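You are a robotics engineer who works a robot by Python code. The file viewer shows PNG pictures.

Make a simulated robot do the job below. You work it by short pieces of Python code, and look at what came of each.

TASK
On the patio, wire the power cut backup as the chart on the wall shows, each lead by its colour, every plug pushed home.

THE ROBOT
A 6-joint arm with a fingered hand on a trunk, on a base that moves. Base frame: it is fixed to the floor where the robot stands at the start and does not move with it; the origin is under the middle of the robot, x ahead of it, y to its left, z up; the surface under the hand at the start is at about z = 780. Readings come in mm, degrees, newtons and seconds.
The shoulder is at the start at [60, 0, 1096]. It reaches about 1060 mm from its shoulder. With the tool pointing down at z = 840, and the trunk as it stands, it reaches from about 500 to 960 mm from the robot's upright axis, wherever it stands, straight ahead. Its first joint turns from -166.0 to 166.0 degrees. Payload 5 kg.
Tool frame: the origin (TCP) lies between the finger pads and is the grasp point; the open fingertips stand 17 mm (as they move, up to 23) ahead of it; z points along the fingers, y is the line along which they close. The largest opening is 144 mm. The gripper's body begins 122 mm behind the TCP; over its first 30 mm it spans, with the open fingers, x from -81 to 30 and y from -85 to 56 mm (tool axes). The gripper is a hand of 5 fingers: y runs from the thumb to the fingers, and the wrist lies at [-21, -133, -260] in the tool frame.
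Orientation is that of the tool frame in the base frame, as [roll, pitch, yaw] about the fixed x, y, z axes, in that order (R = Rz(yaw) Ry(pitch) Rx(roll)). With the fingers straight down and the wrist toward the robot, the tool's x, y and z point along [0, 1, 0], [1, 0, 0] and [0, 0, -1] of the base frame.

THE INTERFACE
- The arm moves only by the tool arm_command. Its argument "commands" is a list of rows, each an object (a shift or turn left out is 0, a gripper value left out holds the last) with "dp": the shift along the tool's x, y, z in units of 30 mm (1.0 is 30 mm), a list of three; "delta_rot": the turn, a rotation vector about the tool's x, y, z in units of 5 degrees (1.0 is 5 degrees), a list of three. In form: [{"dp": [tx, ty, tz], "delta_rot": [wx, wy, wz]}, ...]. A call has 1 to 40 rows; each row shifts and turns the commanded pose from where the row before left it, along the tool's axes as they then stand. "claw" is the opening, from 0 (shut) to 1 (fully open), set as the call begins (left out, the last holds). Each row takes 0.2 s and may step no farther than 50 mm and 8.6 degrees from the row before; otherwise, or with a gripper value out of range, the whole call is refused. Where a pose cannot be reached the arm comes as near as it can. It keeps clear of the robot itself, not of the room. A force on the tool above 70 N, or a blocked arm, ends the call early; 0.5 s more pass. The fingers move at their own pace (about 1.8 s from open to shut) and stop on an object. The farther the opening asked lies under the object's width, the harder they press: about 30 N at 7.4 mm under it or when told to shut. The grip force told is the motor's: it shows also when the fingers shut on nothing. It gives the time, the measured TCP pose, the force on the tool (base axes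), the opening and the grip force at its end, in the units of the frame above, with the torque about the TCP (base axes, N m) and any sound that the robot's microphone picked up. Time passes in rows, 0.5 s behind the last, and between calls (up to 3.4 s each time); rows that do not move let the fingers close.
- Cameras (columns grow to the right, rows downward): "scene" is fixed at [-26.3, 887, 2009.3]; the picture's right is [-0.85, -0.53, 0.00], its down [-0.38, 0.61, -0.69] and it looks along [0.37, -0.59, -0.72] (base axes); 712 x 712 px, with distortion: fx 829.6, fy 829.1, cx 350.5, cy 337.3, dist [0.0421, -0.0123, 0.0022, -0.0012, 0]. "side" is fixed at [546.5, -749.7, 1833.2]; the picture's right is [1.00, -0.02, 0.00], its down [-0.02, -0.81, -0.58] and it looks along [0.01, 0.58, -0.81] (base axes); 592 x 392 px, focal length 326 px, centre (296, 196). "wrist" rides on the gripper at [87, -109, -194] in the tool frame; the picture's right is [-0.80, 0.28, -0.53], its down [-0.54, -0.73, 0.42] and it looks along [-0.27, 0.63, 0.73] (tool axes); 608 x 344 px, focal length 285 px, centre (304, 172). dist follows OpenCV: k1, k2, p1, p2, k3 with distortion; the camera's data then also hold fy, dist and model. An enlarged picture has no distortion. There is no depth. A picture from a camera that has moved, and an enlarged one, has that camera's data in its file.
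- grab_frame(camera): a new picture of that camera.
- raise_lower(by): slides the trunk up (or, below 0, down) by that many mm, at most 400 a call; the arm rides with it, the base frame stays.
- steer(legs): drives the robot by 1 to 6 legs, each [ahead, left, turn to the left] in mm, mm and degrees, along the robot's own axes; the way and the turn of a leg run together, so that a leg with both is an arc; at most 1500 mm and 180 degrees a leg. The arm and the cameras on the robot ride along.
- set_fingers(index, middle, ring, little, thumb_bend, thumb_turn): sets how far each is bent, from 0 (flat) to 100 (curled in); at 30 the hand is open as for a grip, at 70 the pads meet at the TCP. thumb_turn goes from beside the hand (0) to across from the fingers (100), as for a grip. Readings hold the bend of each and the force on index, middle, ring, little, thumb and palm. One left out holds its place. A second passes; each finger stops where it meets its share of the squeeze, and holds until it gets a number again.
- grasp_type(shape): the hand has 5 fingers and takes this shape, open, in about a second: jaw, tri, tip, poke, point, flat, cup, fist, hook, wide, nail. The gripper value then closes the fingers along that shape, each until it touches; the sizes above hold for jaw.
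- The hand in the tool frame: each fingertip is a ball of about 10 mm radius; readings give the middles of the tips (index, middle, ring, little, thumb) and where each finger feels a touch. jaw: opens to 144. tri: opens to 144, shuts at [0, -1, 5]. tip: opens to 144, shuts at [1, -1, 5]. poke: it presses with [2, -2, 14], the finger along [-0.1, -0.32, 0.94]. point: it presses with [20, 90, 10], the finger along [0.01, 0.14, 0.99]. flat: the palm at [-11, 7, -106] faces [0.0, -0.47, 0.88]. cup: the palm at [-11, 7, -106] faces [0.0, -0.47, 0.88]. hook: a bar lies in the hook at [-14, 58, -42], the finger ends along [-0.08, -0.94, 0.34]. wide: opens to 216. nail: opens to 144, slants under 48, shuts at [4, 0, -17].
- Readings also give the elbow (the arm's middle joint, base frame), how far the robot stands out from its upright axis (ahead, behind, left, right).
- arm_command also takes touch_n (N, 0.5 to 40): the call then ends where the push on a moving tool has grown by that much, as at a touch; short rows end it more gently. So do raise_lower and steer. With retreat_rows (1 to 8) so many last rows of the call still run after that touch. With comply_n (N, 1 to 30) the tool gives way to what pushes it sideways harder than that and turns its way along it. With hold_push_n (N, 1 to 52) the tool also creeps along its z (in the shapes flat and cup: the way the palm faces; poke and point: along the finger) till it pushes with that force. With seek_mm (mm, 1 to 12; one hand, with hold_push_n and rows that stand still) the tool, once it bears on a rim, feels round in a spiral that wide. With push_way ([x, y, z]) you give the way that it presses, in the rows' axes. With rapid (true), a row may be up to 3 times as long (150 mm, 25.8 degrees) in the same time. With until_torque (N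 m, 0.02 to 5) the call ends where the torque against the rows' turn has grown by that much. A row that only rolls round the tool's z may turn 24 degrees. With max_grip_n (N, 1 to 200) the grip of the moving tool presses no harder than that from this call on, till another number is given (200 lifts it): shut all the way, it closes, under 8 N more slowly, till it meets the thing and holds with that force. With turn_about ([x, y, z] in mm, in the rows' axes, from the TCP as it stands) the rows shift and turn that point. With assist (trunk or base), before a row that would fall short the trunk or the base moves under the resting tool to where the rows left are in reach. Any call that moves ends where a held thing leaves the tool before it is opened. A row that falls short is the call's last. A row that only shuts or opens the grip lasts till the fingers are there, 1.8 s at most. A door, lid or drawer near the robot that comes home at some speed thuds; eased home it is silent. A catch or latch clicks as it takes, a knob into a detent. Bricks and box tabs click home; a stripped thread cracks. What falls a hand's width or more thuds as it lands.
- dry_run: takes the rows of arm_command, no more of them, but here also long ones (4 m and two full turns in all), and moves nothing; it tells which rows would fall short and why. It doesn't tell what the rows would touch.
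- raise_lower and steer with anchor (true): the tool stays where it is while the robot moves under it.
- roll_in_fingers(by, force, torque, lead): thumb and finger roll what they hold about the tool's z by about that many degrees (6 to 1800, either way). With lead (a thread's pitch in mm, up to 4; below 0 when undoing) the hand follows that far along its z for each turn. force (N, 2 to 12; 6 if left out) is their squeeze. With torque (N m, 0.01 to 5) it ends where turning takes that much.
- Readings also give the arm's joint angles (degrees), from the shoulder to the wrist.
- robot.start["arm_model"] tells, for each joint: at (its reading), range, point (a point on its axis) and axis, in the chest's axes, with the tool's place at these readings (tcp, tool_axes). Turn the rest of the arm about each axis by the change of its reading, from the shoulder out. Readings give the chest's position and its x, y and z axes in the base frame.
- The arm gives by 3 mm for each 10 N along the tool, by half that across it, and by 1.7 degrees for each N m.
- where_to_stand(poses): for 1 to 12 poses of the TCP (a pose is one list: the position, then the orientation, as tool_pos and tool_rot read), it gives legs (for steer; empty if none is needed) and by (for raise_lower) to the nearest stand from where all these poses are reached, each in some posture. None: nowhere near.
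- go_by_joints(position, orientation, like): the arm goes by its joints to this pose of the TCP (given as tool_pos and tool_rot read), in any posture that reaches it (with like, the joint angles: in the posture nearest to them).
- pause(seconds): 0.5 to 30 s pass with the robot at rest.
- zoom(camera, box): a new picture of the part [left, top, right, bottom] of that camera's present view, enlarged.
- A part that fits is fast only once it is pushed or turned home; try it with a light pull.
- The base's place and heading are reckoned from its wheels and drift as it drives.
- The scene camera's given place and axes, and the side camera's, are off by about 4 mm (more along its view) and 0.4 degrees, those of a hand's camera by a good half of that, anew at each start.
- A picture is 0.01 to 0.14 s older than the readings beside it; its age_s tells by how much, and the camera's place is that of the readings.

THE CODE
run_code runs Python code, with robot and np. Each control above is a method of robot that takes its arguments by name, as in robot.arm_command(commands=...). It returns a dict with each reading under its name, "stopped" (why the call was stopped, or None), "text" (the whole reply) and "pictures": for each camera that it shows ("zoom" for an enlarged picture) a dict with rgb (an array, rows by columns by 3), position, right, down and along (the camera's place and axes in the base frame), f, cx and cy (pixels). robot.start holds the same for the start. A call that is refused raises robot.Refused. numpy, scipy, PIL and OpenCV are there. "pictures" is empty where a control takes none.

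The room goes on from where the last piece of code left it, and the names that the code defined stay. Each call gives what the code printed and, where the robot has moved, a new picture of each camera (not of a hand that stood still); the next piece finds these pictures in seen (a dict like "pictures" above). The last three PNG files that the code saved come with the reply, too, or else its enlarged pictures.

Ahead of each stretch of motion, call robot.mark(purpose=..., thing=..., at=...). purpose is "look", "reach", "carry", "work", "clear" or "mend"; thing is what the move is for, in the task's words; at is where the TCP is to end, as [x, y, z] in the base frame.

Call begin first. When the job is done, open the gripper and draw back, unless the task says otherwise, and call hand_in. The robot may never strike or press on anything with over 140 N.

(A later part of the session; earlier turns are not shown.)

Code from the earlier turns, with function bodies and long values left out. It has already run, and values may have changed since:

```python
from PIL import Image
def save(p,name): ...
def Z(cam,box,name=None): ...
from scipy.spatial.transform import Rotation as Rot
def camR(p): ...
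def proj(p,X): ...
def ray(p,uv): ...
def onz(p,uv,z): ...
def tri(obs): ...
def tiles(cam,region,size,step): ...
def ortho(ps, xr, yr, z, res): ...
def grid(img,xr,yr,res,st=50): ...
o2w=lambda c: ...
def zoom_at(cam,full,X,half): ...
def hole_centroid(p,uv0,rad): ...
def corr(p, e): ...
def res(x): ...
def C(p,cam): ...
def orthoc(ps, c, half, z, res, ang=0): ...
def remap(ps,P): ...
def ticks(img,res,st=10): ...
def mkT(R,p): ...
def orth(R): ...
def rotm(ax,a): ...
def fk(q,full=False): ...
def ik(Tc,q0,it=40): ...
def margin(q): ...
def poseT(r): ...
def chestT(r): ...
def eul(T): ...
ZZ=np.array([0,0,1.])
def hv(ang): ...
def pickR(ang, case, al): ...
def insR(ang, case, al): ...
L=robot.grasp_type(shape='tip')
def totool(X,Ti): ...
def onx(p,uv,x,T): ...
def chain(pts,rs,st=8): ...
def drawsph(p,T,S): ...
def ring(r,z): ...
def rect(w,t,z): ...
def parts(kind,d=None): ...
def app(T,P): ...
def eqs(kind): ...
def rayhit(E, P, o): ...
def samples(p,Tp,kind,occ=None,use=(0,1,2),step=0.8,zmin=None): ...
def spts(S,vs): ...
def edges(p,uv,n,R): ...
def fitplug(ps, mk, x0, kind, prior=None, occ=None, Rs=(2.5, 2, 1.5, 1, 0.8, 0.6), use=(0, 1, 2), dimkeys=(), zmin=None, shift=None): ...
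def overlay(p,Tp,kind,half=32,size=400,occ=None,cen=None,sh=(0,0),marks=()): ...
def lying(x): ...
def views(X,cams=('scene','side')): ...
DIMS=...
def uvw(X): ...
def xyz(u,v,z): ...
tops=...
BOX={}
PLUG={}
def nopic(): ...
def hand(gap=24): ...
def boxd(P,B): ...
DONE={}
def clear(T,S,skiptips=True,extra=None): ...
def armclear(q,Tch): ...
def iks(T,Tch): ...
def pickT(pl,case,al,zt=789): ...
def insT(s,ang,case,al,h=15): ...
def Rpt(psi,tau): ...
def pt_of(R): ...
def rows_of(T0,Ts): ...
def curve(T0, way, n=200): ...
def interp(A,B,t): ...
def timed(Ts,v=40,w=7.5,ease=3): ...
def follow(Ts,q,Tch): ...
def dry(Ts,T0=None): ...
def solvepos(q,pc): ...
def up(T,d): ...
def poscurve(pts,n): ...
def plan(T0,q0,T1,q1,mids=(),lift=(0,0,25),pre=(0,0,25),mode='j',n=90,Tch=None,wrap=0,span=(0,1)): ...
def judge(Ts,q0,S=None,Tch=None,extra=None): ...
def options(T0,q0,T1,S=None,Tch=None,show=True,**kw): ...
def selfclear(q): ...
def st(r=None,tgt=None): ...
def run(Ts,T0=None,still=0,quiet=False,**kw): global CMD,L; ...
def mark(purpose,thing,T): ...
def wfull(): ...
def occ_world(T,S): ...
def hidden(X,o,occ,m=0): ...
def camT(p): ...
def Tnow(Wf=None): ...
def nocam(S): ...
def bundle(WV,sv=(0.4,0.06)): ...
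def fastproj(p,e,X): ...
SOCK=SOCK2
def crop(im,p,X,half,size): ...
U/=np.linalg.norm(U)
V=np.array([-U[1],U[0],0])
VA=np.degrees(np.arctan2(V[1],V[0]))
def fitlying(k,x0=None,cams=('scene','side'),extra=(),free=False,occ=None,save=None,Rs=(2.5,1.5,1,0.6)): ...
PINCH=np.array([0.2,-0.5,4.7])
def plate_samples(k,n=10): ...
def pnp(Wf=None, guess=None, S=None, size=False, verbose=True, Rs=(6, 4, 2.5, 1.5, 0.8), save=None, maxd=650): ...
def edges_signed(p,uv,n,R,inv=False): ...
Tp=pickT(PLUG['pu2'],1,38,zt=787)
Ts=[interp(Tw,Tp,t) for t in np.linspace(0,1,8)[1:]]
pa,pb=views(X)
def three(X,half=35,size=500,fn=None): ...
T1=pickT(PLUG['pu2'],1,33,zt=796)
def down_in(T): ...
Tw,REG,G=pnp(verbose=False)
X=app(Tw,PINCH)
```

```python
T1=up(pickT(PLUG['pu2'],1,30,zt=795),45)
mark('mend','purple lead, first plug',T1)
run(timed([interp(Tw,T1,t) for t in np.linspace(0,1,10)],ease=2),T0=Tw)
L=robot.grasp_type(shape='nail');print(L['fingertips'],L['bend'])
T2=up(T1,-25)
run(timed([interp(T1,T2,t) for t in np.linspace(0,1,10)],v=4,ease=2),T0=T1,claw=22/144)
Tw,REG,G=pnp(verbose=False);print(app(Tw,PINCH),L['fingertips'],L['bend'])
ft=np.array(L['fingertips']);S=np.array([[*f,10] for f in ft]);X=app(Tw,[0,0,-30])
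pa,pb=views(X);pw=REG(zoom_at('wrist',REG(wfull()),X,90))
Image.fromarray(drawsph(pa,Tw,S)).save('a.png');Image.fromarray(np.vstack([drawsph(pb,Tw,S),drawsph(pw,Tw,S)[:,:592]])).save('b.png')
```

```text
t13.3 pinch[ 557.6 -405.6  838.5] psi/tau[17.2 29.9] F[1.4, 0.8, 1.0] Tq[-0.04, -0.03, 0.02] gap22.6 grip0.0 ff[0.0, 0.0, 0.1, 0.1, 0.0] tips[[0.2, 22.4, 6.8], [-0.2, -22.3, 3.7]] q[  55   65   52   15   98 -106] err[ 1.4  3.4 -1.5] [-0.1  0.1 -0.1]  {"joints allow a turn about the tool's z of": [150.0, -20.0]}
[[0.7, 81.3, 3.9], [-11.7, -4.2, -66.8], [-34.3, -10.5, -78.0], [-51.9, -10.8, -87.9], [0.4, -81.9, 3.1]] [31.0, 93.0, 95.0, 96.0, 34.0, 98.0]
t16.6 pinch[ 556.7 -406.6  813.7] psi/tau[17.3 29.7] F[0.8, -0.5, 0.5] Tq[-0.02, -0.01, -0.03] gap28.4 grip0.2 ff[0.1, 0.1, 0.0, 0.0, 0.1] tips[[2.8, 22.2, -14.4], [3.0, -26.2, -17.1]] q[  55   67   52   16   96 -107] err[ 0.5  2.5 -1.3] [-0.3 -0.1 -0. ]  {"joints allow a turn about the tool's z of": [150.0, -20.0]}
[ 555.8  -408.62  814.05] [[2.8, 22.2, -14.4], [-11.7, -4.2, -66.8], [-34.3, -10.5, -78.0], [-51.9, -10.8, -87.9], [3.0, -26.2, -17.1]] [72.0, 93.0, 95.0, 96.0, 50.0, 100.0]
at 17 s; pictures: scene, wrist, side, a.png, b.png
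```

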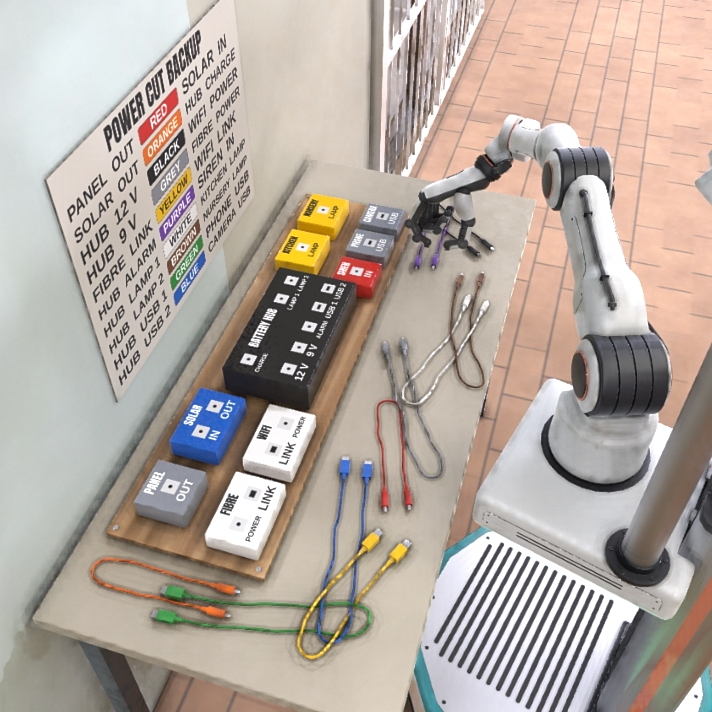

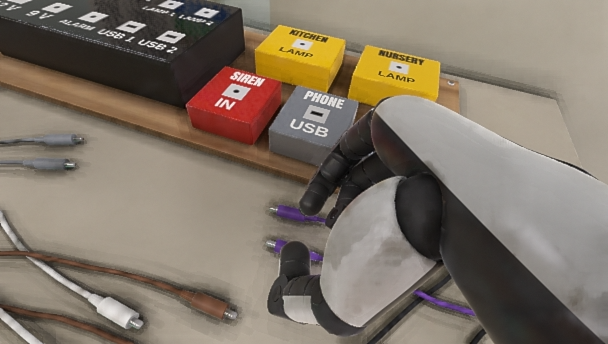

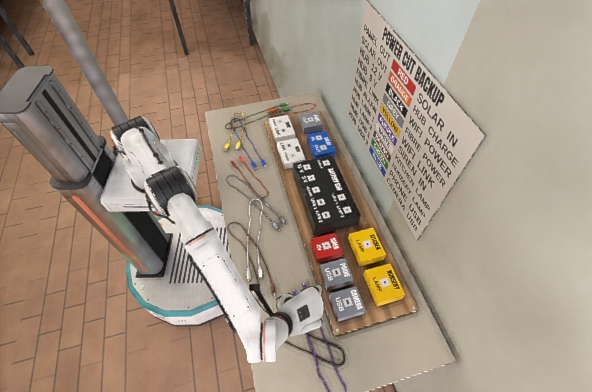

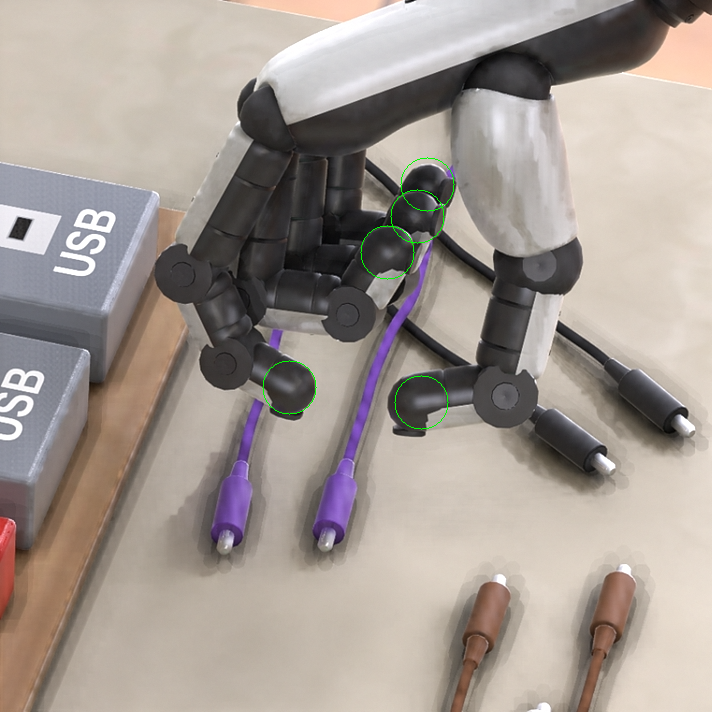

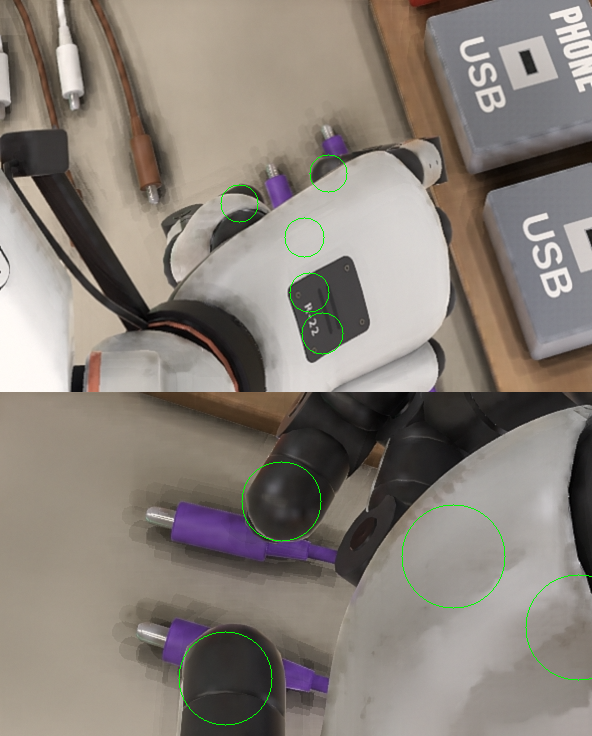

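```python
for n,uv,x in[('midDIP',(349,313),-2),('iPIP',(182,273),22),('iDIP',(224,364),17),('iMCP',(262,115),20),('tIP',(505,397),15),('tIPbot',(505,428),15),('tMCP',(538,268),8),('tCMC',(507,78),10),('inail',(302,418),3),('inail0',(268,403),3),('tnail',(393,432),3),('tnail0',(426,428),3),('ring/little DIP',(398,292),-40),('same',(398,292),-56),('midPIP',(240,298),-3)]:
    print(n,onx(pa,uv,x,Tw))
print(Tw[:3,:3].T@(X-pa['position'])/np.linalg.norm(X-pa['position']))
Image.fromarray(crop(np.asarray(pa['rgb']).astype(np.uint8),pa,app(Tw,[0,0,-45]),75,900).astype(np.float32).__pow__(0.6).__mul__(255/255**0.6).astype(np.uint8)).save('a.png')
```

```text
midDIP [ -2.     5.35 -44.12]
iPIP [ 22.    64.82 -52.48]
iDIP [ 17.    45.4  -21.49]
iMCP [  20.     44.98 -112.54]
tIP [ 15.   -56.64 -26.03]
tIPbot [ 15.   -58.49 -14.95]
tMCP [  8.   -60.08 -72.59]
tCMC [  10.    -38.19 -137.51]
inail [ 3.   15.8  -4.16]
inail0 [ 3.   28.98 -7.55]
tnail [  3.   -17.85  -4.62]
tnail0 [  3.   -29.46  -8.07]
ring/little DIP [-40.    -7.49 -48.7 ]
same [-56.    -6.   -46.24]
midPIP [ -3.    45.74 -42.94]
[-0.98  0.1   0.16]
at 17 s; pictures: a.png
```

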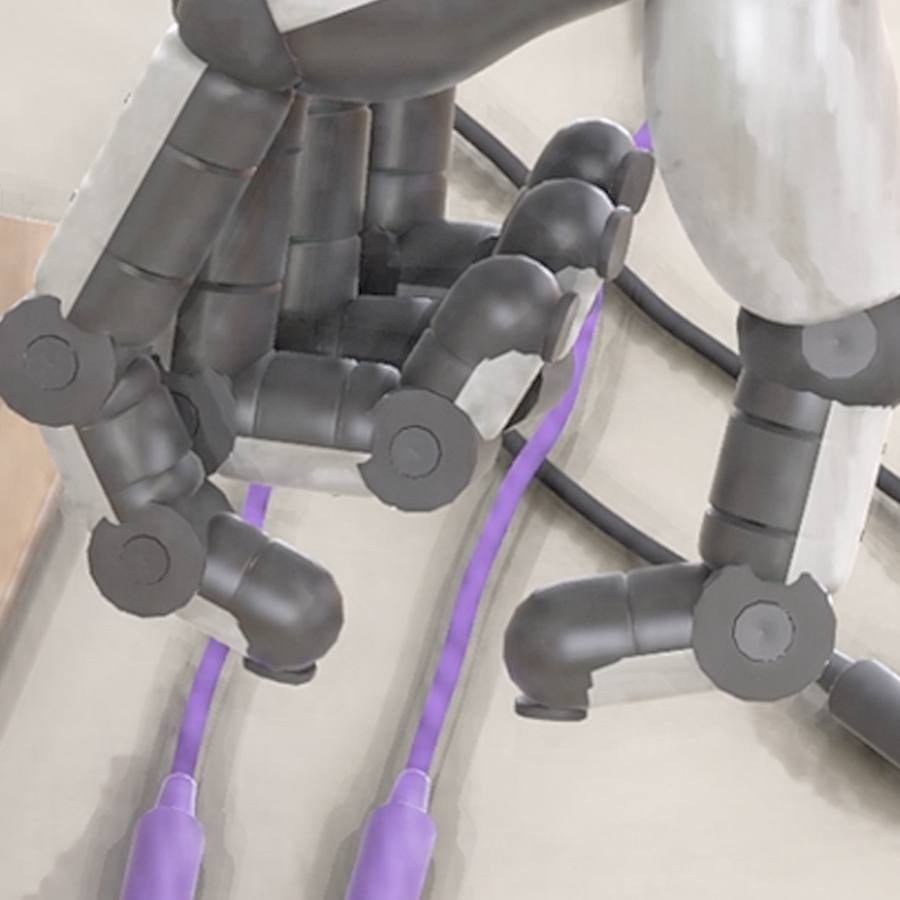

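```python
PINCH=np.array([3.3,-1.0,-16.0]);ZT=780.7
def hand(gap=20):
    g=gap/2+10;d=(28.4-gap)/2
    S=chain([(3,g-2,-15),(7,45-d,-21),(11,65-d*0.6,-52),(10,45,-112)],[10,12,13,14],6)
    S+=chain([(3,-g-2,-17),(2,-57+d,-26),(-2,-60+d*0.6,-72),(-3,-48,-100),(0,-38,-132)],[11,14,16,22,22],6)
    S+=chain([(-11.7,-4,-67),(-13.5,6,-42.5),(-15,46,-43),(-14,47,-108)],[10,12,13,13])
    S+=chain([(-34.3,-10.5,-78),(-37,-2,-49),(-39,34,-49),(-38,42,-110)],[10,12,13,13])
    S+=chain([(-52,-11,-88),(-55,-3,-57),(-62,24,-57),(-64,33,-115)],[10,12,13,14])
    for x in(8,-22,-56): S+=chain([(x,35,-120),(x,-10,-140),(x*0.6-8,-55,-165)],[21,26,30],15)
    S+=chain([(-21,-75,-183),(-21,-133,-260)],[42,50],20)
    S+=chain([(90,-113,-202),(90,-120,-212),(20,-100,-215)],[24,24,14],12)
    return np.array(S)
HS=hand(20);HC=hand(12)
def clear(T,S,skiptips=True,extra=None):
    P=uvw(app(T,S[:,:3]));best=(1e9,'')
    tip=(S[:,2]>-30)&(S[:,0]>-5)
    obs=dict(BOX)
    for k in (extra if extra is not None else DONE):
        s=uvw(SOCK[k]);w=[8,5,0] if k in('USB1','USB2','PHONE','CAMERA') else [8,6,0] if 'LINK' in k else [5.5,5.5,0]
        obs['plug '+k]=np.array([s-w,s+w+[0,0,28]]);obs['relief '+k]=np.array([s-[3,3,0],s+[3,3,45]])
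    for k,B in obs.items():
        d=boxd(P,B)-S[:,3]
        if skiptips and k in tops and k!='BOARD': d=np.where(tip&(P[:,2]>B[1,2]+9),99,d)
        if d.min()<best[0]: best=(round(float(d.min()),1),k,tuple(S[d.argmin(),:3].round().astype(int).tolist()))
    return best
BOX['TABLE'][1,2]=ZT
def pickT(pl,case,al,h=None,back=2.5):
    R=pickR(pl[3],case,al);a=np.radians(al);h=7.9*np.sin(a)+11.6*np.cos(a) if h is None else h
    return mkT(R,np.array([pl[0],pl[1],ZT+h])-back*hv(pl[3])-R@PINCH)
xx,im=fitlying('pu2',free=True,occ=occ_world(Tw,nocam(hand(28))));PLUG['pu2']=xx[:4]
Tp=pickT(PLUG['pu2'],1,27);print(app(Tp,PINCH),clear(Tp,HS))
for s in('SIREN','ALARM'):
    print(s,[(da,clear(insT(s,VA+da,1,27,h=17),HC)[:2]) for da in(-90,-75,-60,-45,-30,0)])
mark('reach','purple lead, first plug',Tp)
Ts=timed([interp(Tw,up(Tp,14),t) for t in np.linspace(0,1,6)]+[up(Tp,h) for h in(10,6,2)],v=9,ease=2)
run(Ts,T0=Tw,claw=15/144)
run([Ts[-1]]*6,T0=Ts[-1],hold_push_n=3,push_way=down_in(Tp))
Tw,REG,G=pnp(verbose=False);print(app(Tw,PINCH))
three(app(Tw,PINCH),half=45);
```

```text
pu2 [ 556.56 -408.08  784.7   108.12    0.7     0.  ] [534.94 436.04 784.7 ] [(102, 0.99), (44, 0.89)]
[ 557.34 -410.46  794.62] (7.8, 'TABLE', (-62, 24, -57))
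SIREN [(-90, (-1.4, 'HUB')), (-75, (-7.2, 'HUB')), (-60, (-10.9, 'HUB')), (-45, (-13.7, 'HUB')), (-30, (-16.0, 'HUB')), (0, (2.0, 'HUB'))]
ALARM [(-90, (7.2, 'HUB')), (-75, (7.2, 'HUB')), (-60, (7.2, 'HUB')), (-45, (7.2, 'HUB')), (-30, (7.2, 'HUB')), (0, (7.2, 'HUB'))]
t18.4 pinch[ 558.3 -408.6  796.8] psi/tau[18.2 27.4] F[0.2, 0.1, 3.0] Tq[0.0, -0.09, 0.0] gap14.5 grip0.0 ff[2.8, 0.1, 0.0, 0.1, 0.0] tips[[4.6, 17.0, -16.9], [2.3, -19.7, -18.6]] q[  54   68   54   18   91 -109] err[1.  1.9 0.2] [ 0.4 -0.   0.1]  {'touch': [[0.7, 34.1, -11.1], None, None, None, None], "joints allow a turn about the tool's z of": [160.0, -20.0]}
t19.7 pinch[ 558.1 -408.8  796.6] psi/tau[18.2 27.2] F[-0.3, -0.3, 2.2] Tq[0.06, -0.05, 0.01] gap15.6 grip0.0 ff[2.4, 0.0, 0.0, 0.0, 0.0] tips[[4.4, 18.4, -15.8], [2.3, -19.7, -18.6]] q[  54   68   54   18   91 -109] err[0.9 1.7 0. ] [ 0.3 -0.3  0.1]  {'mean force': [-0.22, 0.07, 2.63], 'touch': [[1.7, 33.8, -10.7], None, None, None, None], "joints allow a turn about the tool's z of": [160.0, -20.0]}
[ 557.27 -411.06  796.9 ]
at 20 s; pictures: scene, wrist, side, a.png
```

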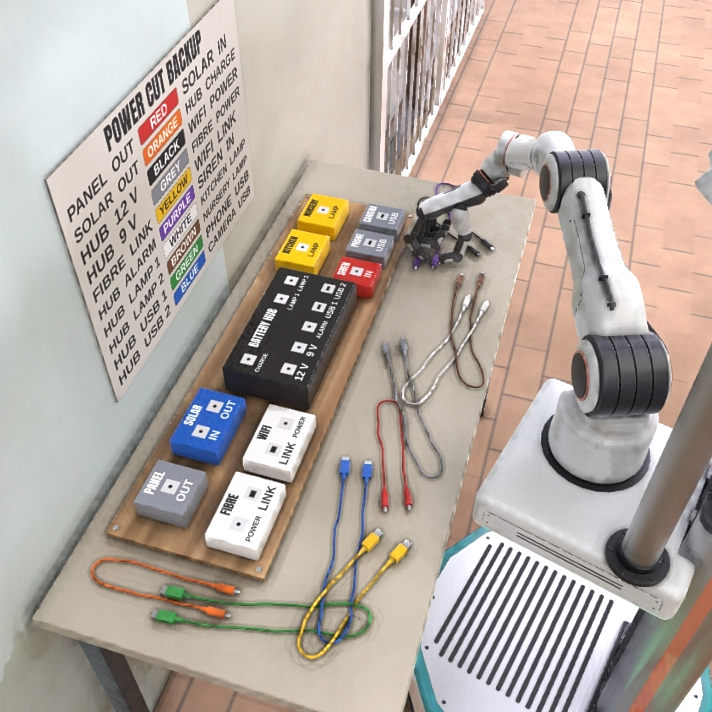

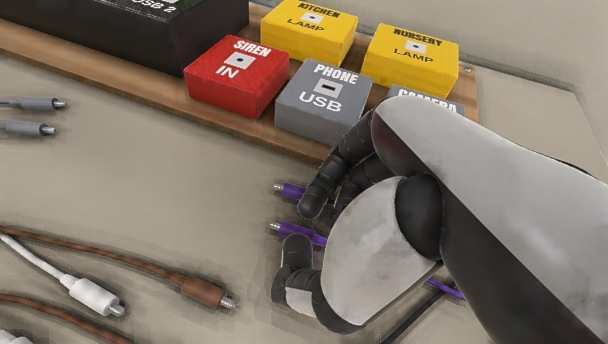

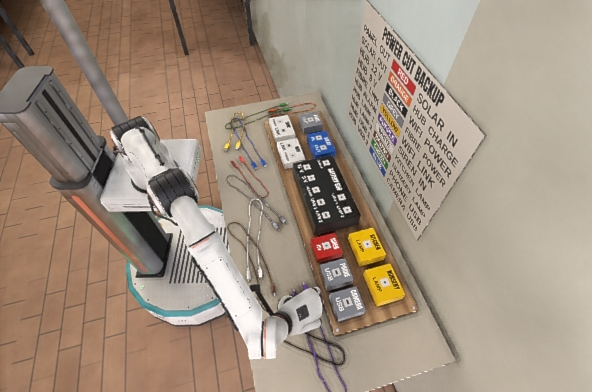

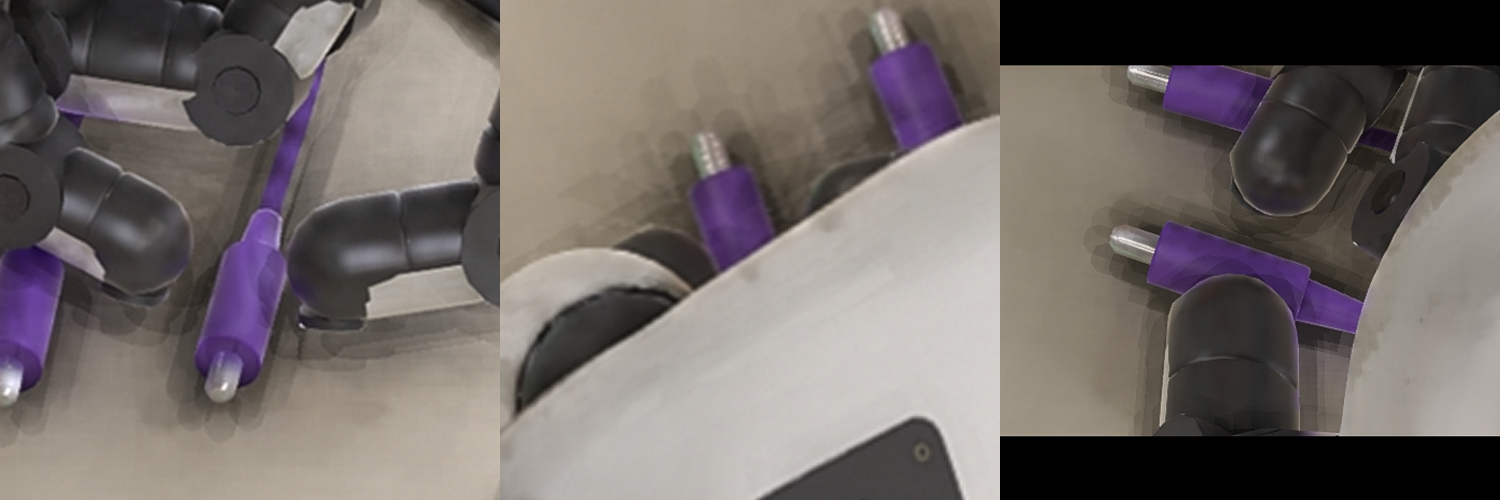

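```python
yv=Tw[:3,1].copy();yv[2]=0
Ts=[up(Tw,-a*yv+b*ZZ) for a,b in((1,1.2),(4,1.2),(8,0),(12,-1.5),(14,-3),(14.5,-3.5))]
mark('reach','purple lead, first plug',Ts[-1])
run(Ts,T0=Tw)
run([Ts[-1]]*6,T0=Ts[-1],hold_push_n=3,push_way=down_in(Tp))
Tw,REG,G=pnp(verbose=False);print(app(Tw,PINCH))
three(app(Tw,PINCH),half=45);
```

```text
t21.3 pinch[ 543.  -413.3  793. ] psi/tau[18.1 27.3] F[0.2, -0.5, 1.1] Tq[0.0, -0.05, -0.02] gap15.6 grip0.0 ff[0.1, 0.0, 0.0, 0.0, 0.1] tips[[4.4, 18.4, -15.8], [2.3, -19.7, -18.6]] q[  56   68   56   18   90 -111] err[-0.4  2.3 -0.4] [ 0.1  0.  -0.1]  {"joints allow a turn about the tool's z of": [160.0, -20.0]}
t22.7 pinch[ 543.4 -414.2  791.7] psi/tau[18.2 27.2] F[-0.5, 0.2, 2.5] Tq[-0.02, 0.03, -0.01] gap15.5 grip0.0 ff[0.0, 0.0, 0.1, 0.0, 2.3] tips[[4.4, 18.4, -15.8], [2.3, -19.7, -18.6]] q[  56   68   56   18   90 -110] err[-0.1  1.4 -1.7] [-0.1  0.2 -0. ]  {'mean force': [-0.21, -0.72, 1.95], 'touch': [None, None, None, None, [-2.3, -18.6, -6.5]], "joints allow a turn about the tool's z of": [160.0, -20.0]}
[ 542.86 -414.97  791.23]
at 23 s; pictures: scene, wrist, side, a.png
```

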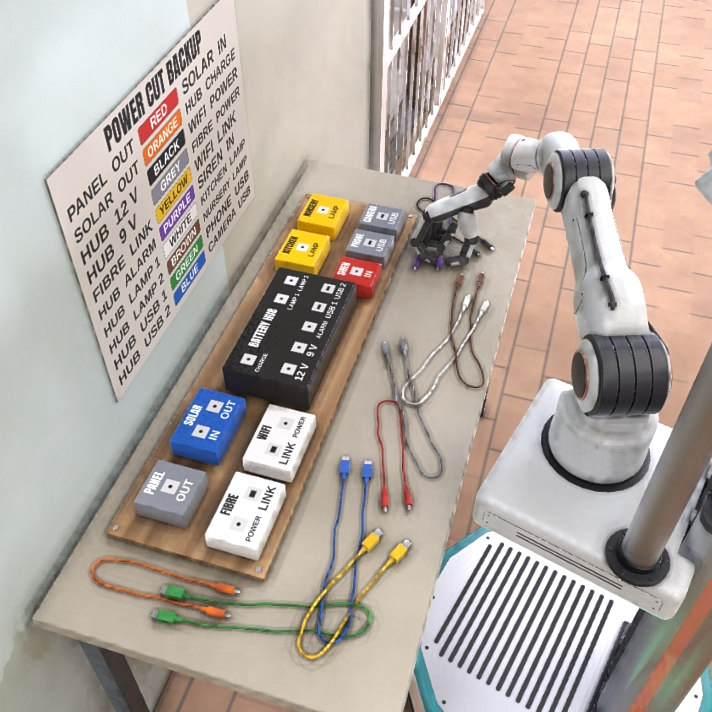

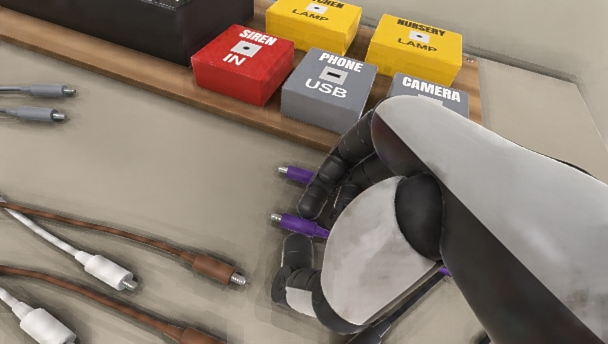

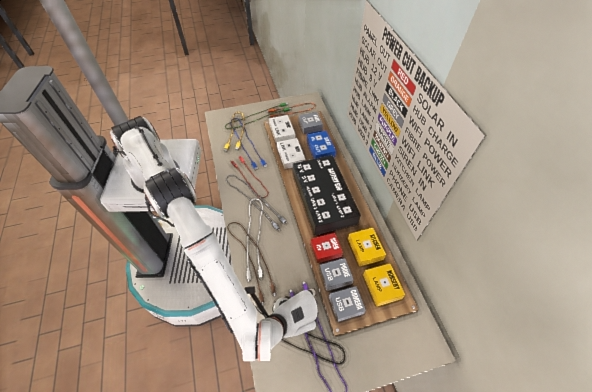

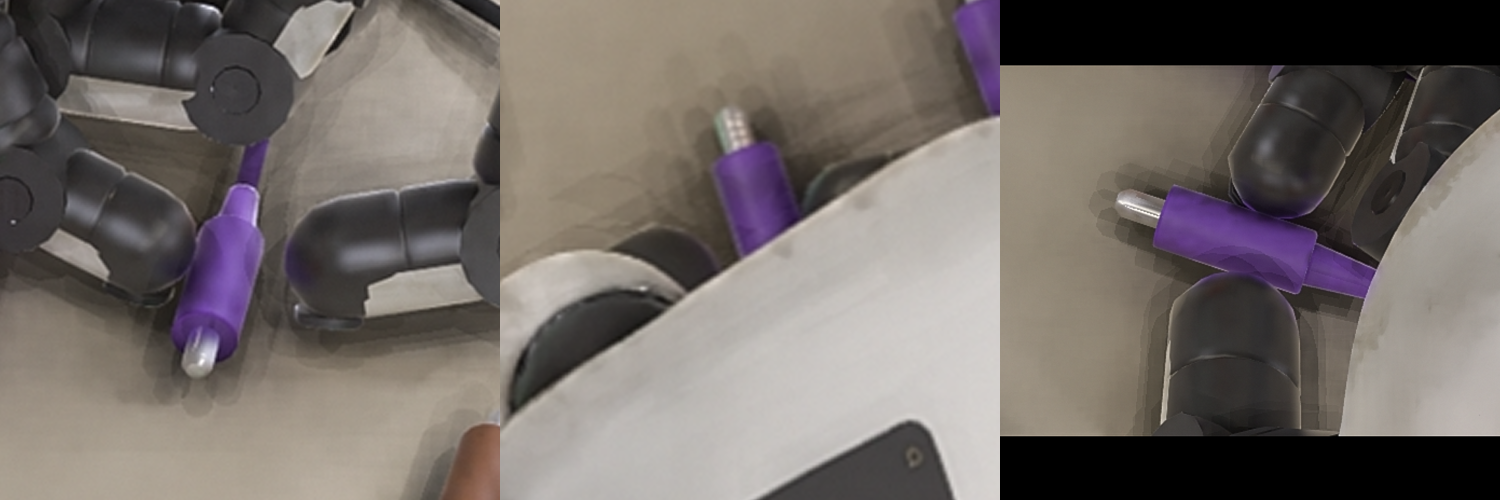

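```python
run([Tw]*6,T0=Tw,claw=0,max_grip_n=15,hold_push_n=3,push_way=down_in(Tp))
Tw,REG,G=pnp(verbose=False);print(app(Tw,PINCH))
three(app(Tw,PINCH),half=35);
```

```text
t24.7 pinch[ 543.7 -414.5  791.2] psi/tau[18.2 27.2] F[-1.6, 0.6, 3.6] Tq[-0.05, 0.03, -0.03] gap4.6 grip14.7 ff[12.6, 0.0, 0.1, 0.1, 13.9] tips[[5.2, 10.7, -16.0], [3.3, -13.1, -17.8]] q[  56   68   56   18   90 -110] err[0.9 0.5 0. ] [-0.  -0.1 -0.1]  {'mean force': [-0.82, 0.06, 2.71], 'touch': [[3.2, 4.1, -12.8], None, None, None, [3.3, -8.1, -12.2]], "joints allow a turn about the tool's z of": [160.0, -20.0]}
[ 543.14 -415.28  790.74]
at 25 s; pictures: scene, wrist, side, a.png
```

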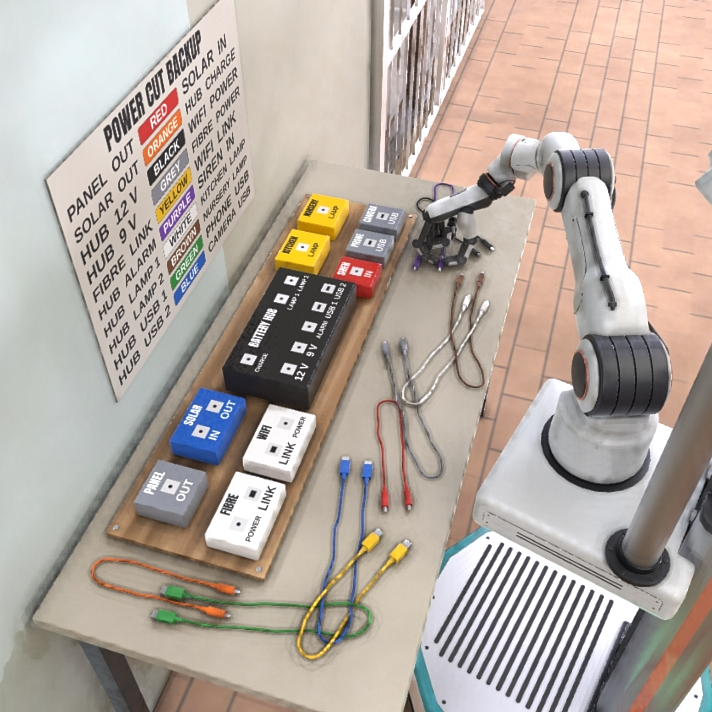

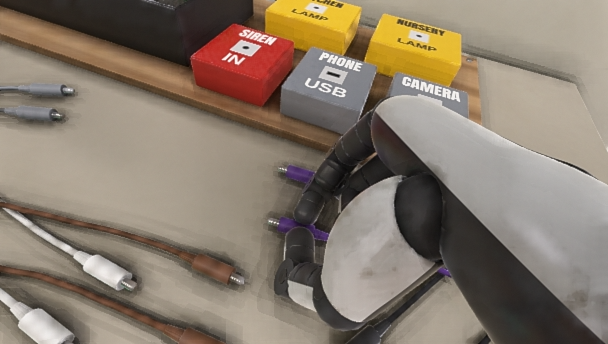

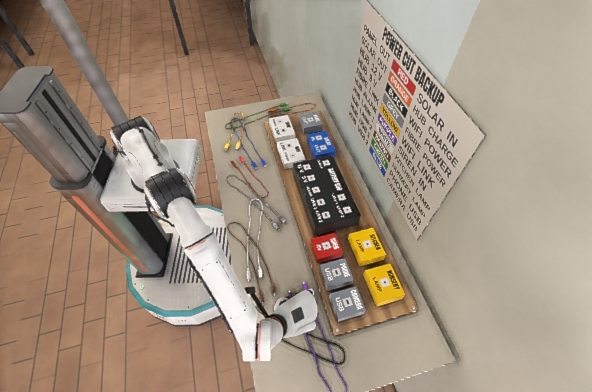

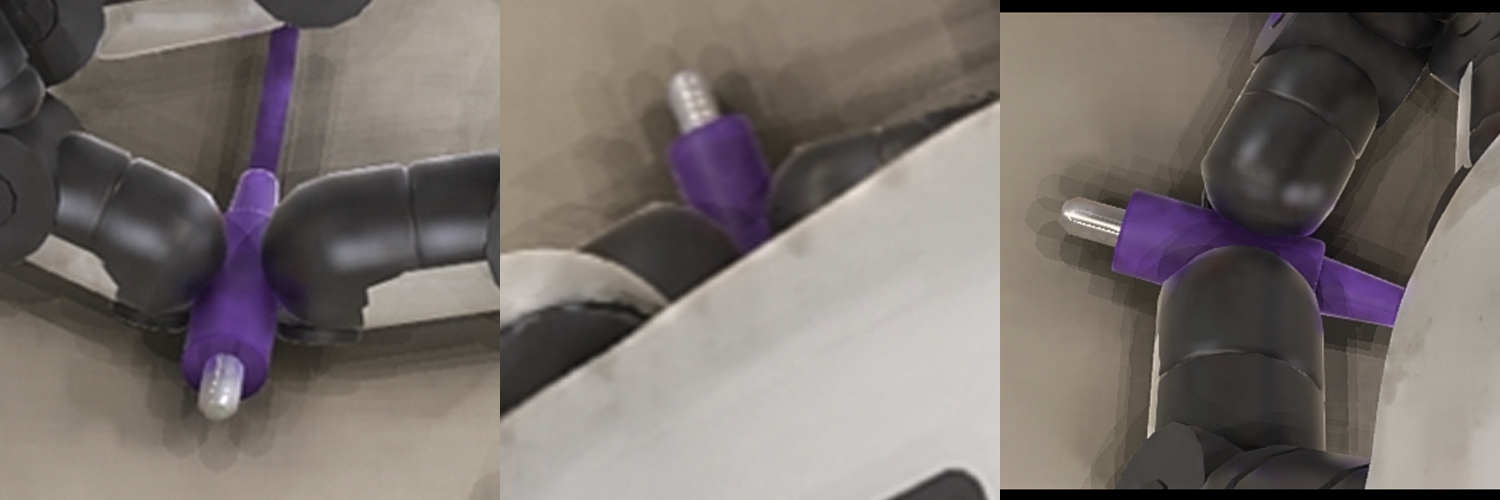

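```python
def fingerocc(r=None):
    ft=np.array((L if r is None else r)['fingertips']);i,t=ft[0],ft[4]
    S=chain([i,i+[4,23,-7],i+[7,45,-37],(10,45,-112)],[9.5,12,13,14],4)+chain([t,t+[0,-31,-8],t+[-4,-38,-55],(-3,-48,-100),(0,-38,-132)],[11,13,17,25,24],4)
    return np.vstack([np.array(S),HS[(HS[:,0]<-10)|(HS[:,2]<-118)]])
def inhand(x):
    # plug pose in the tool frame: centre, tilt about y, skew toward y, roll
    R=Rot.from_euler('YXZ',[90-x[3],-x[4],90+x[5]],degrees=True).as_matrix();return mkT(R,x[:3])
def fitheld(kind,x0,Tw,cams=('scene','side'),save='a.png',Rs=(2.5,2,1.5,1,0.6),sig=(3,1,3,8,4,6),marks=(),half=32,zmin=None,use=(0,1,2),size=400):
    x0=np.array(x0,float);X=app(Tw,x0[:3]);O=fingerocc();occ=occ_world(Tw,O[(O[:,0]<60)&((O[:,2]>-150)|(O[:,1]>-70))])
    ps=[REG(zoom_at('wrist',REG(wfull()),app(Tw@inhand(x0),[0,0,4]),62))]+views(X,cams)
    sg=np.array(sig,float)
    if kind=='bar': sg[5]=0.05
    xx,Tp,q,sh=fitplug(ps,lambda v:Tw@inhand(v),x0,kind,prior=lambda v:(v-x0)/sg,occ=occ,Rs=Rs,shift=[0.05]+[0.25]*len(cams),zmin=zmin,use=use)
    print('held',xx,q,sh.round(1).tolist())
    if save: Image.fromarray(np.hstack([overlay(p,Tp,kind,size=size,occ=occ,sh=s,marks=marks,half=half) for p,s in zip(ps,sh)])).save(save)
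    return xx,Tp
HX,Tpl=fitheld('bar',[3.5,-1,-9.5,27,0,0],Tw)
def describe(Ts,n=8):
    print(' | '.join('%d,%d,%d ψ%d τ%d e%d'%(*uvw(app(T,PINCH)),*pt_of(T[:3,:3]),np.degrees(np.arcsin(T[2,1]))) for T in [Ts[int(i)] for i in np.linspace(0,len(Ts)-1,n)]))
for da in(5,15):
    print('da',da);oo=options(Tw,L['joint angles'],insT('SIREN',VA+da,1,27,h=42),S=HC,mids=[xyz(470,500,930)],pre=(0,0,30))
    for o_ in oo: describe(o_[1])
```

```text
held [ 4.64 -0.29 -9.05 27.8  -2.6  -0.  ] [(95, 0.85), (62, 1.0), (55, 0.96)] [[0.0, -0.0], [-0.0, 0.1], [-0.1, -0.0]]
da 5
0 j {'ok': True, 'q': [44, 56, 79, 33, 102, 119], 'marg': 50, 'jump': 4, 'clear': (3.7, 'TABLE', (-62, 24, -57)), 'arm': 164, 'selfc': 5, 'rot': 243, 'jt': 339}
1 j {'ok': True, 'q': [44, 56, 79, -83, -102, 3], 'marg': 22, 'jump': 4, 'clear': (3.7, 'TABLE', (-62, 24, -57)), 'arm': 164, 'selfc': 6, 'rot': 181, 'jt': 665}
2 c {'ok': True, 'q': [44, 56, 79, 33, 102, -241], 'marg': -69, 'jump': 3, 'clear': (3.7, 'TABLE', (-62, 24, -57)), 'arm': 164, 'selfc': 6, 'rot': 128, 'jt': 317}
538,421,790 ψ18 τ27 e0 | 538,421,819 ψ16 τ28 e0 | 522,438,867 ψ-8 τ52 e-17 | 493,472,914 ψ-24 τ84 e-57 | 466,504,929 ψ111 τ-96 e-72 | 432,549,919 ψ117 τ-81 e-29 | 410,579,899 ψ110 τ-64 e-1 | 410,579,867 ψ109 τ-63 e0
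538,421,790 ψ18 τ27 e0 | 538,421,819 ψ18 τ25 e-1 | 522,438,867 ψ22 τ-2 e-22 | 493,472,914 ψ26 τ-42 e-26 | 466,504,929 ψ42 τ-57 e-14 | 432,549,919 ψ73 τ-61 e1 | 410,579,899 ψ107 τ-63 e0 | 410,579,867 ψ109 τ-63 e0
538,421,790 ψ18 τ27 e0 | 538,421,819 ψ19 τ26 e0 | 522,438,867 ψ33 τ11 e0 | 493,472,914 ψ54 τ-8 e0 | 466,504,929 ψ74 τ-28 e0 | 432,549,919 ψ94 τ-48 e0 | 410,579,899 ψ108 τ-62 e0 | 410,579,867 ψ109 τ-63 e0
da 15
0 j {'ok': True, 'q': [44, 62, 66, 21, 115, 115], 'marg': 48, 'jump': 4, 'clear': (3.7, 'TABLE', (-62, 24, -57)), 'arm': 163, 'selfc': 5, 'rot': 238, 'jt': 325}
1 j {'ok': True, 'q': [44, 62, 66, -83, -115, 11], 'marg': -15, 'jump': 10, 'clear': (-42.7, 'TABLE', (90, -120, -212)), 'arm': -36, 'selfc': 6, 'rot': 258, 'jt': 1010}
2 c {'ok': True, 'q': [44, 62, 66, 21, 115, -245], 'marg': -73, 'jump': 3, 'clear': (3.7, 'TABLE', (-62, 24, -57)), 'arm': 163, 'selfc': 6, 'rot': 136, 'jt': 326}
538,421,790 ψ18 τ27 e0 | 538,421,819 ψ16 τ28 e0 | 522,438,867 ψ-6 τ52 e-17 | 493,472,914 ψ-20 τ84 e-57 | 466,504,929 ψ118 τ-96 e-72 | 432,549,919 ψ125 τ-81 e-29 | 410,579,899 ψ120 τ-63 e-1 | 410,579,867 ψ119 τ-63 e0
538,421,790 ψ18 τ27 e0 | 538,421,819 ψ17 τ25 e-2 | 522,438,867 ψ-3 τ-5 e-11 | 493,472,914 ψ-14 τ-28 e22 | 466,504,929 ψ-1 τ-44 e62 | 432,549,919 ψ114 τ-96 e42 | 410,579,899 ψ119 τ-64 e1 | 410,579,867 ψ119 τ-63 e0
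538,421,790 ψ18 τ27 e0 | 538,421,819 ψ19 τ26 e0 | 522,438,867 ψ35 τ11 e0 | 493,472,914 ψ57 τ-8 e0 | 466,504,929 ψ80 τ-28 e0 | 432,549,919 ψ103 τ-48 e0 | 410,579,899 ψ118 τ-62 e0 | 410,579,867 ψ119 τ-63 e0
at 25 s; pictures: a.png
```

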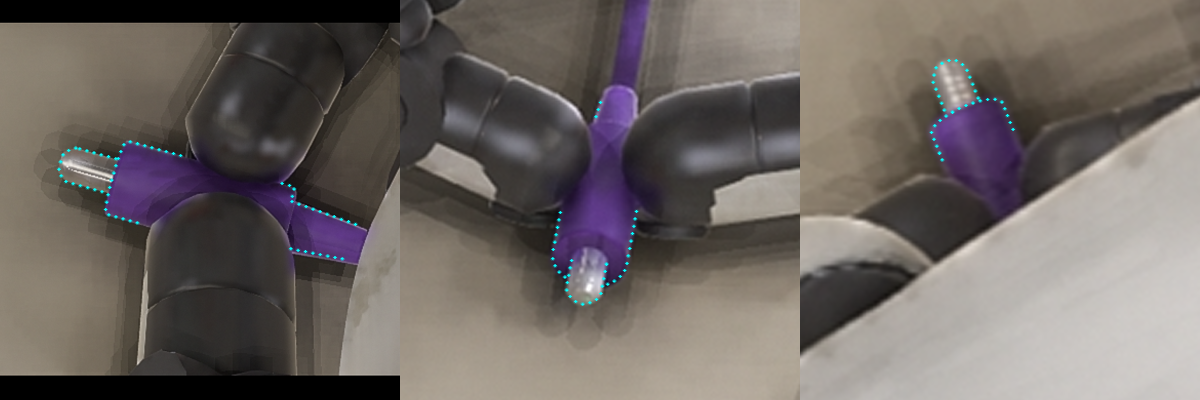

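```python
def goal(s,HX,kind,da,gap,case=1):
    d=DIMS[kind];x=hv(VA+da+90*case);Tp=mkT(np.array([x,np.cross(-ZZ,x),-ZZ]).T,SOCK[s]+ZZ*(gap+d['nL']+d['L']/2))
    return Tp@np.linalg.inv(inhand(HX))
Tg=goal('SIREN',HX,'bar',5,15);print(clear(Tg,HC),clear(goal('SIREN',HX,'bar',5,-9),HC))
oo=options(Tw,L['joint angles'],Tg,S=HC,mids=[xyz(480,490,915)],pre=(0,0,25),lift=(0,0,25))
Ts=timed(oo[1][1],v=30,w=7,ease=4);print(len(Ts));d=dry(Ts,Tw);print(d)
if d.startswith('every'):
    mark('carry','purple lead to SIREN IN',Tg)
    run(Ts,T0=Tw)
    Tw,REG,G=pnp();print(app(Tw,PINCH),Tw[:3,3]-Tg[:3,3])
    HX2,Tpl=fitheld('bar',HX,Tw,marks=[SOCK['SIREN']],half=45)
```

```text
(18.3, 'HUB', (9, 48, -36)) (10.7, 'SIREN', (8, 45, -31))
0 j {'ok': True, 'q': [45, 57, 77, 32, 105, 120], 'marg': 50, 'jump': 4, 'clear': (3.7, 'TABLE', (-62, 24, -57)), 'arm': 164, 'selfc': 5, 'rot': 246, 'jt': 334}
1 j {'ok': True, 'q': [45, 57, 77, -82, -105, 6], 'marg': 23, 'jump': 4, 'clear': (3.7, 'TABLE', (-62, 24, -57)), 'arm': 164, 'selfc': 6, 'rot': 181, 'jt': 666}
2 c {'ok': True, 'q': [45, 57, 77, 32, 105, -240], 'marg': -68, 'jump': 3, 'clear': (3.7, 'TABLE', (-62, 24, -57)), 'arm': 164, 'selfc': 6, 'rot': 127, 'jt': 315}
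31
every row is in reach
t31.3 pinch[ 661.1 -250.3  865.8] psi/tau[109.6 -62.3] F[-0.4, 0.9, 0.2] Tq[0.01, 0.03, 0.01] gap1.5 grip7.4 ff[6.5, 0.0, 0.0, 0.0, 6.5] tips[[5.4, 10.9, -15.6], [3.3, -13.1, -17.8]] q[  45   57   77  -82 -104    6] err[ 1.7  3.5 -2.1] [-0.  -0.1  0. ]  {'touch': [[3.3, 5.0, -11.2], None, None, None, [0.0, -6.1, -8.4]], "joints allow a turn about the tool's z of": [220.0, -110.0]}
pnp [ 1.24 -3.61 -2.32  0.1  -0.16  0.02 25.41] sd [0.72 0.78 0.23] {'SIREN': 1.0, 'KITCHEN': 1.0}
[ 661.12 -254.17  863.65] [ 1.68 -0.41 -4.25]
held [ 3.95 -0.52 -6.5  21.31 -1.99  0.  ] [(98, 0.98), (43, 0.7), (24, 1.0)] [[0.0, 0.0], [-0.1, 0.1], [-0.1, -0.0]]
at 32 s; pictures: scene, wrist, side, a.png
```

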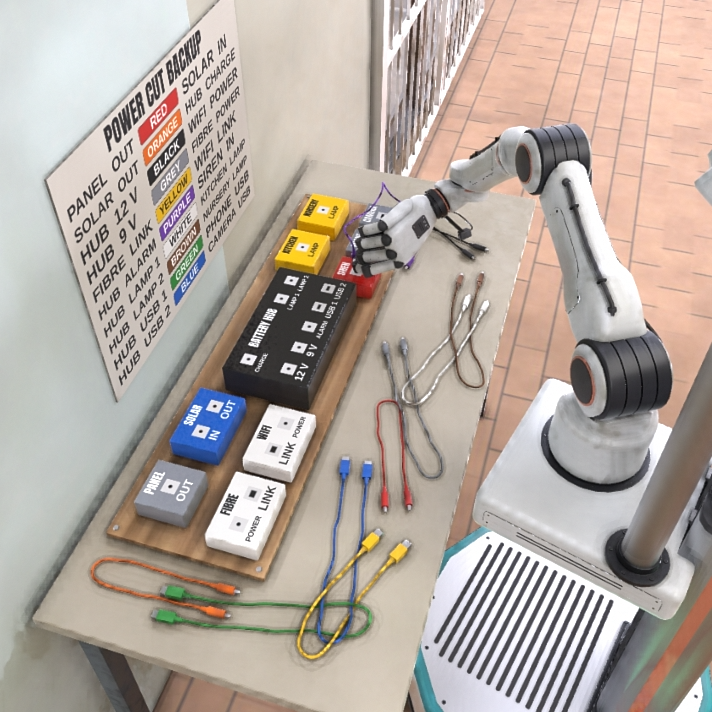

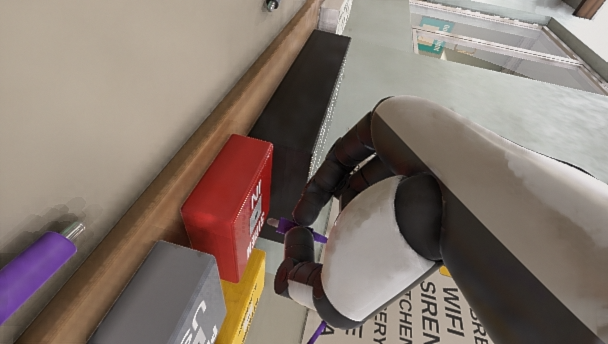

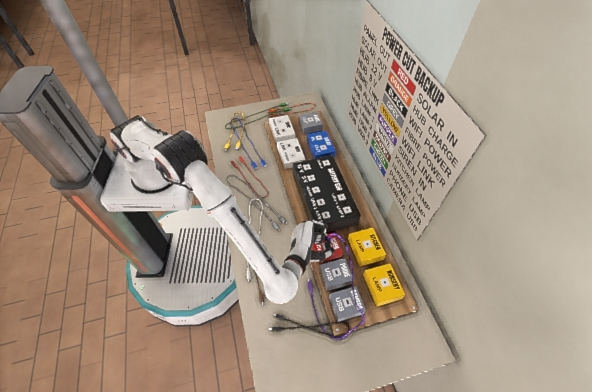

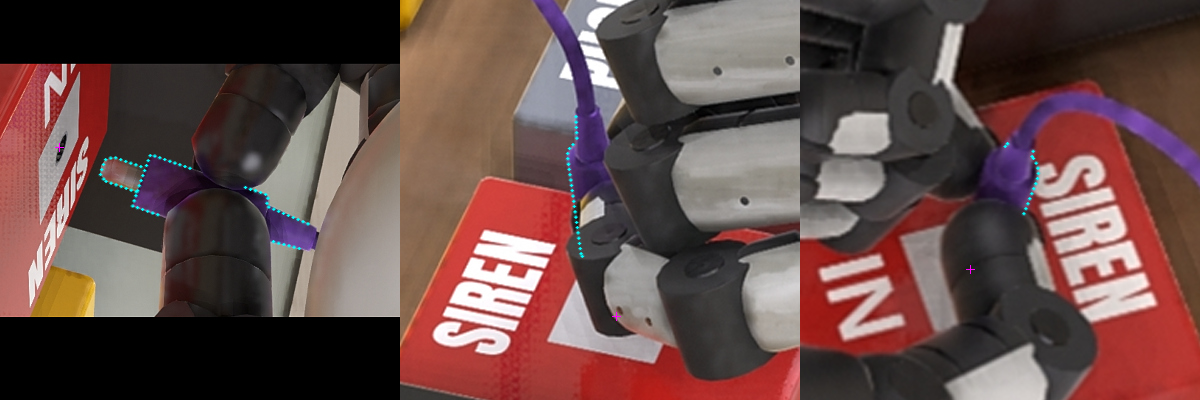

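```python
HX=HX2
def rel(s,Tpl,kind):
    d=DIMS[kind];tip=app(Tpl,[0,0,d['L']/2+d['nL']]);a=Tpl[:3,2]
    e=uvw(tip)-uvw(SOCK[s]);yaw=(np.degrees(np.arctan2(Tpl[:3,0]@V,Tpl[:3,0]@U))+90)%180-90
    print('tip-socket (u,v,z)',e,'lean(u,v) deg',np.degrees([a@U,a@V]).round(1),'yaw %.1f'%yaw);return e
rel('SIREN',Tpl,'bar')
Tg=goal('SIREN',HX,'bar',3,3);print(clear(Tg,HC),clear(goal('SIREN',HX,'bar',3,-9),HC))
Ts=timed([interp(Tw,Tg,t) for t in np.linspace(0,1,10)],v=4,w=2.5,ease=2)
run(Ts,T0=Tw)
Tw,REG,G=pnp();print(app(Tw,PINCH),Tw[:3,3]-Tg[:3,3])
HX2,Tpl=fitheld('bar',HX,Tw,marks=[SOCK['SIREN']],half=35,size=500);rel('SIREN',Tpl,'bar')
```

```text
tip-socket (u,v,z) [ 0.84  1.54 10.3 ] lean(u,v) deg [ 0.1 -6.5] yaw 5.2
(11.7, 'HUB', (9, 48, -36)) (8.1, 'SIREN', (8, 45, -31))
t32.9 pinch[ 654.6 -252.6  857.4] psi/tau[107.4 -68.8] F[0.1, 0.2, -1.3] Tq[0.04, -0.02, 0.02] gap1.6 grip6.9 ff[6.4, 0.0, 0.0, 0.0, 6.5] tips[[5.4, 10.9, -15.6], [3.3, -13.1, -17.8]] q[  46   58   81  -77 -104   -3] err[-1.8  1.7  1.8] [-0.1 -0.1 -0.1]  {'touch': [[2.6, 4.1, -11.4], None, None, None, [0.0, -6.3, -6.9]], "joints allow a turn about the tool's z of": [230.0, -100.0]}
pnp [ 0.   0.   0.   0.   0.   0.  25.4] sd [3. 3. 3.] {}
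[ 654.92 -250.32  858.57] [-1.4   3.92  2.98]
held [ 4.47 -1.33 -8.01 22.19 -1.7   0.  ] [(99, 0.95), (39, 0.97), (32, 0.72)] [[-0.0, 0.0], [0.0, 0.0], [0.1, -0.1]]
tip-socket (u,v,z) [-3.41 -1.62  6.03] lean(u,v) deg [-0.3  0.8] yaw 2.9
at 33 s; pictures: scene, wrist, side, a.png
```

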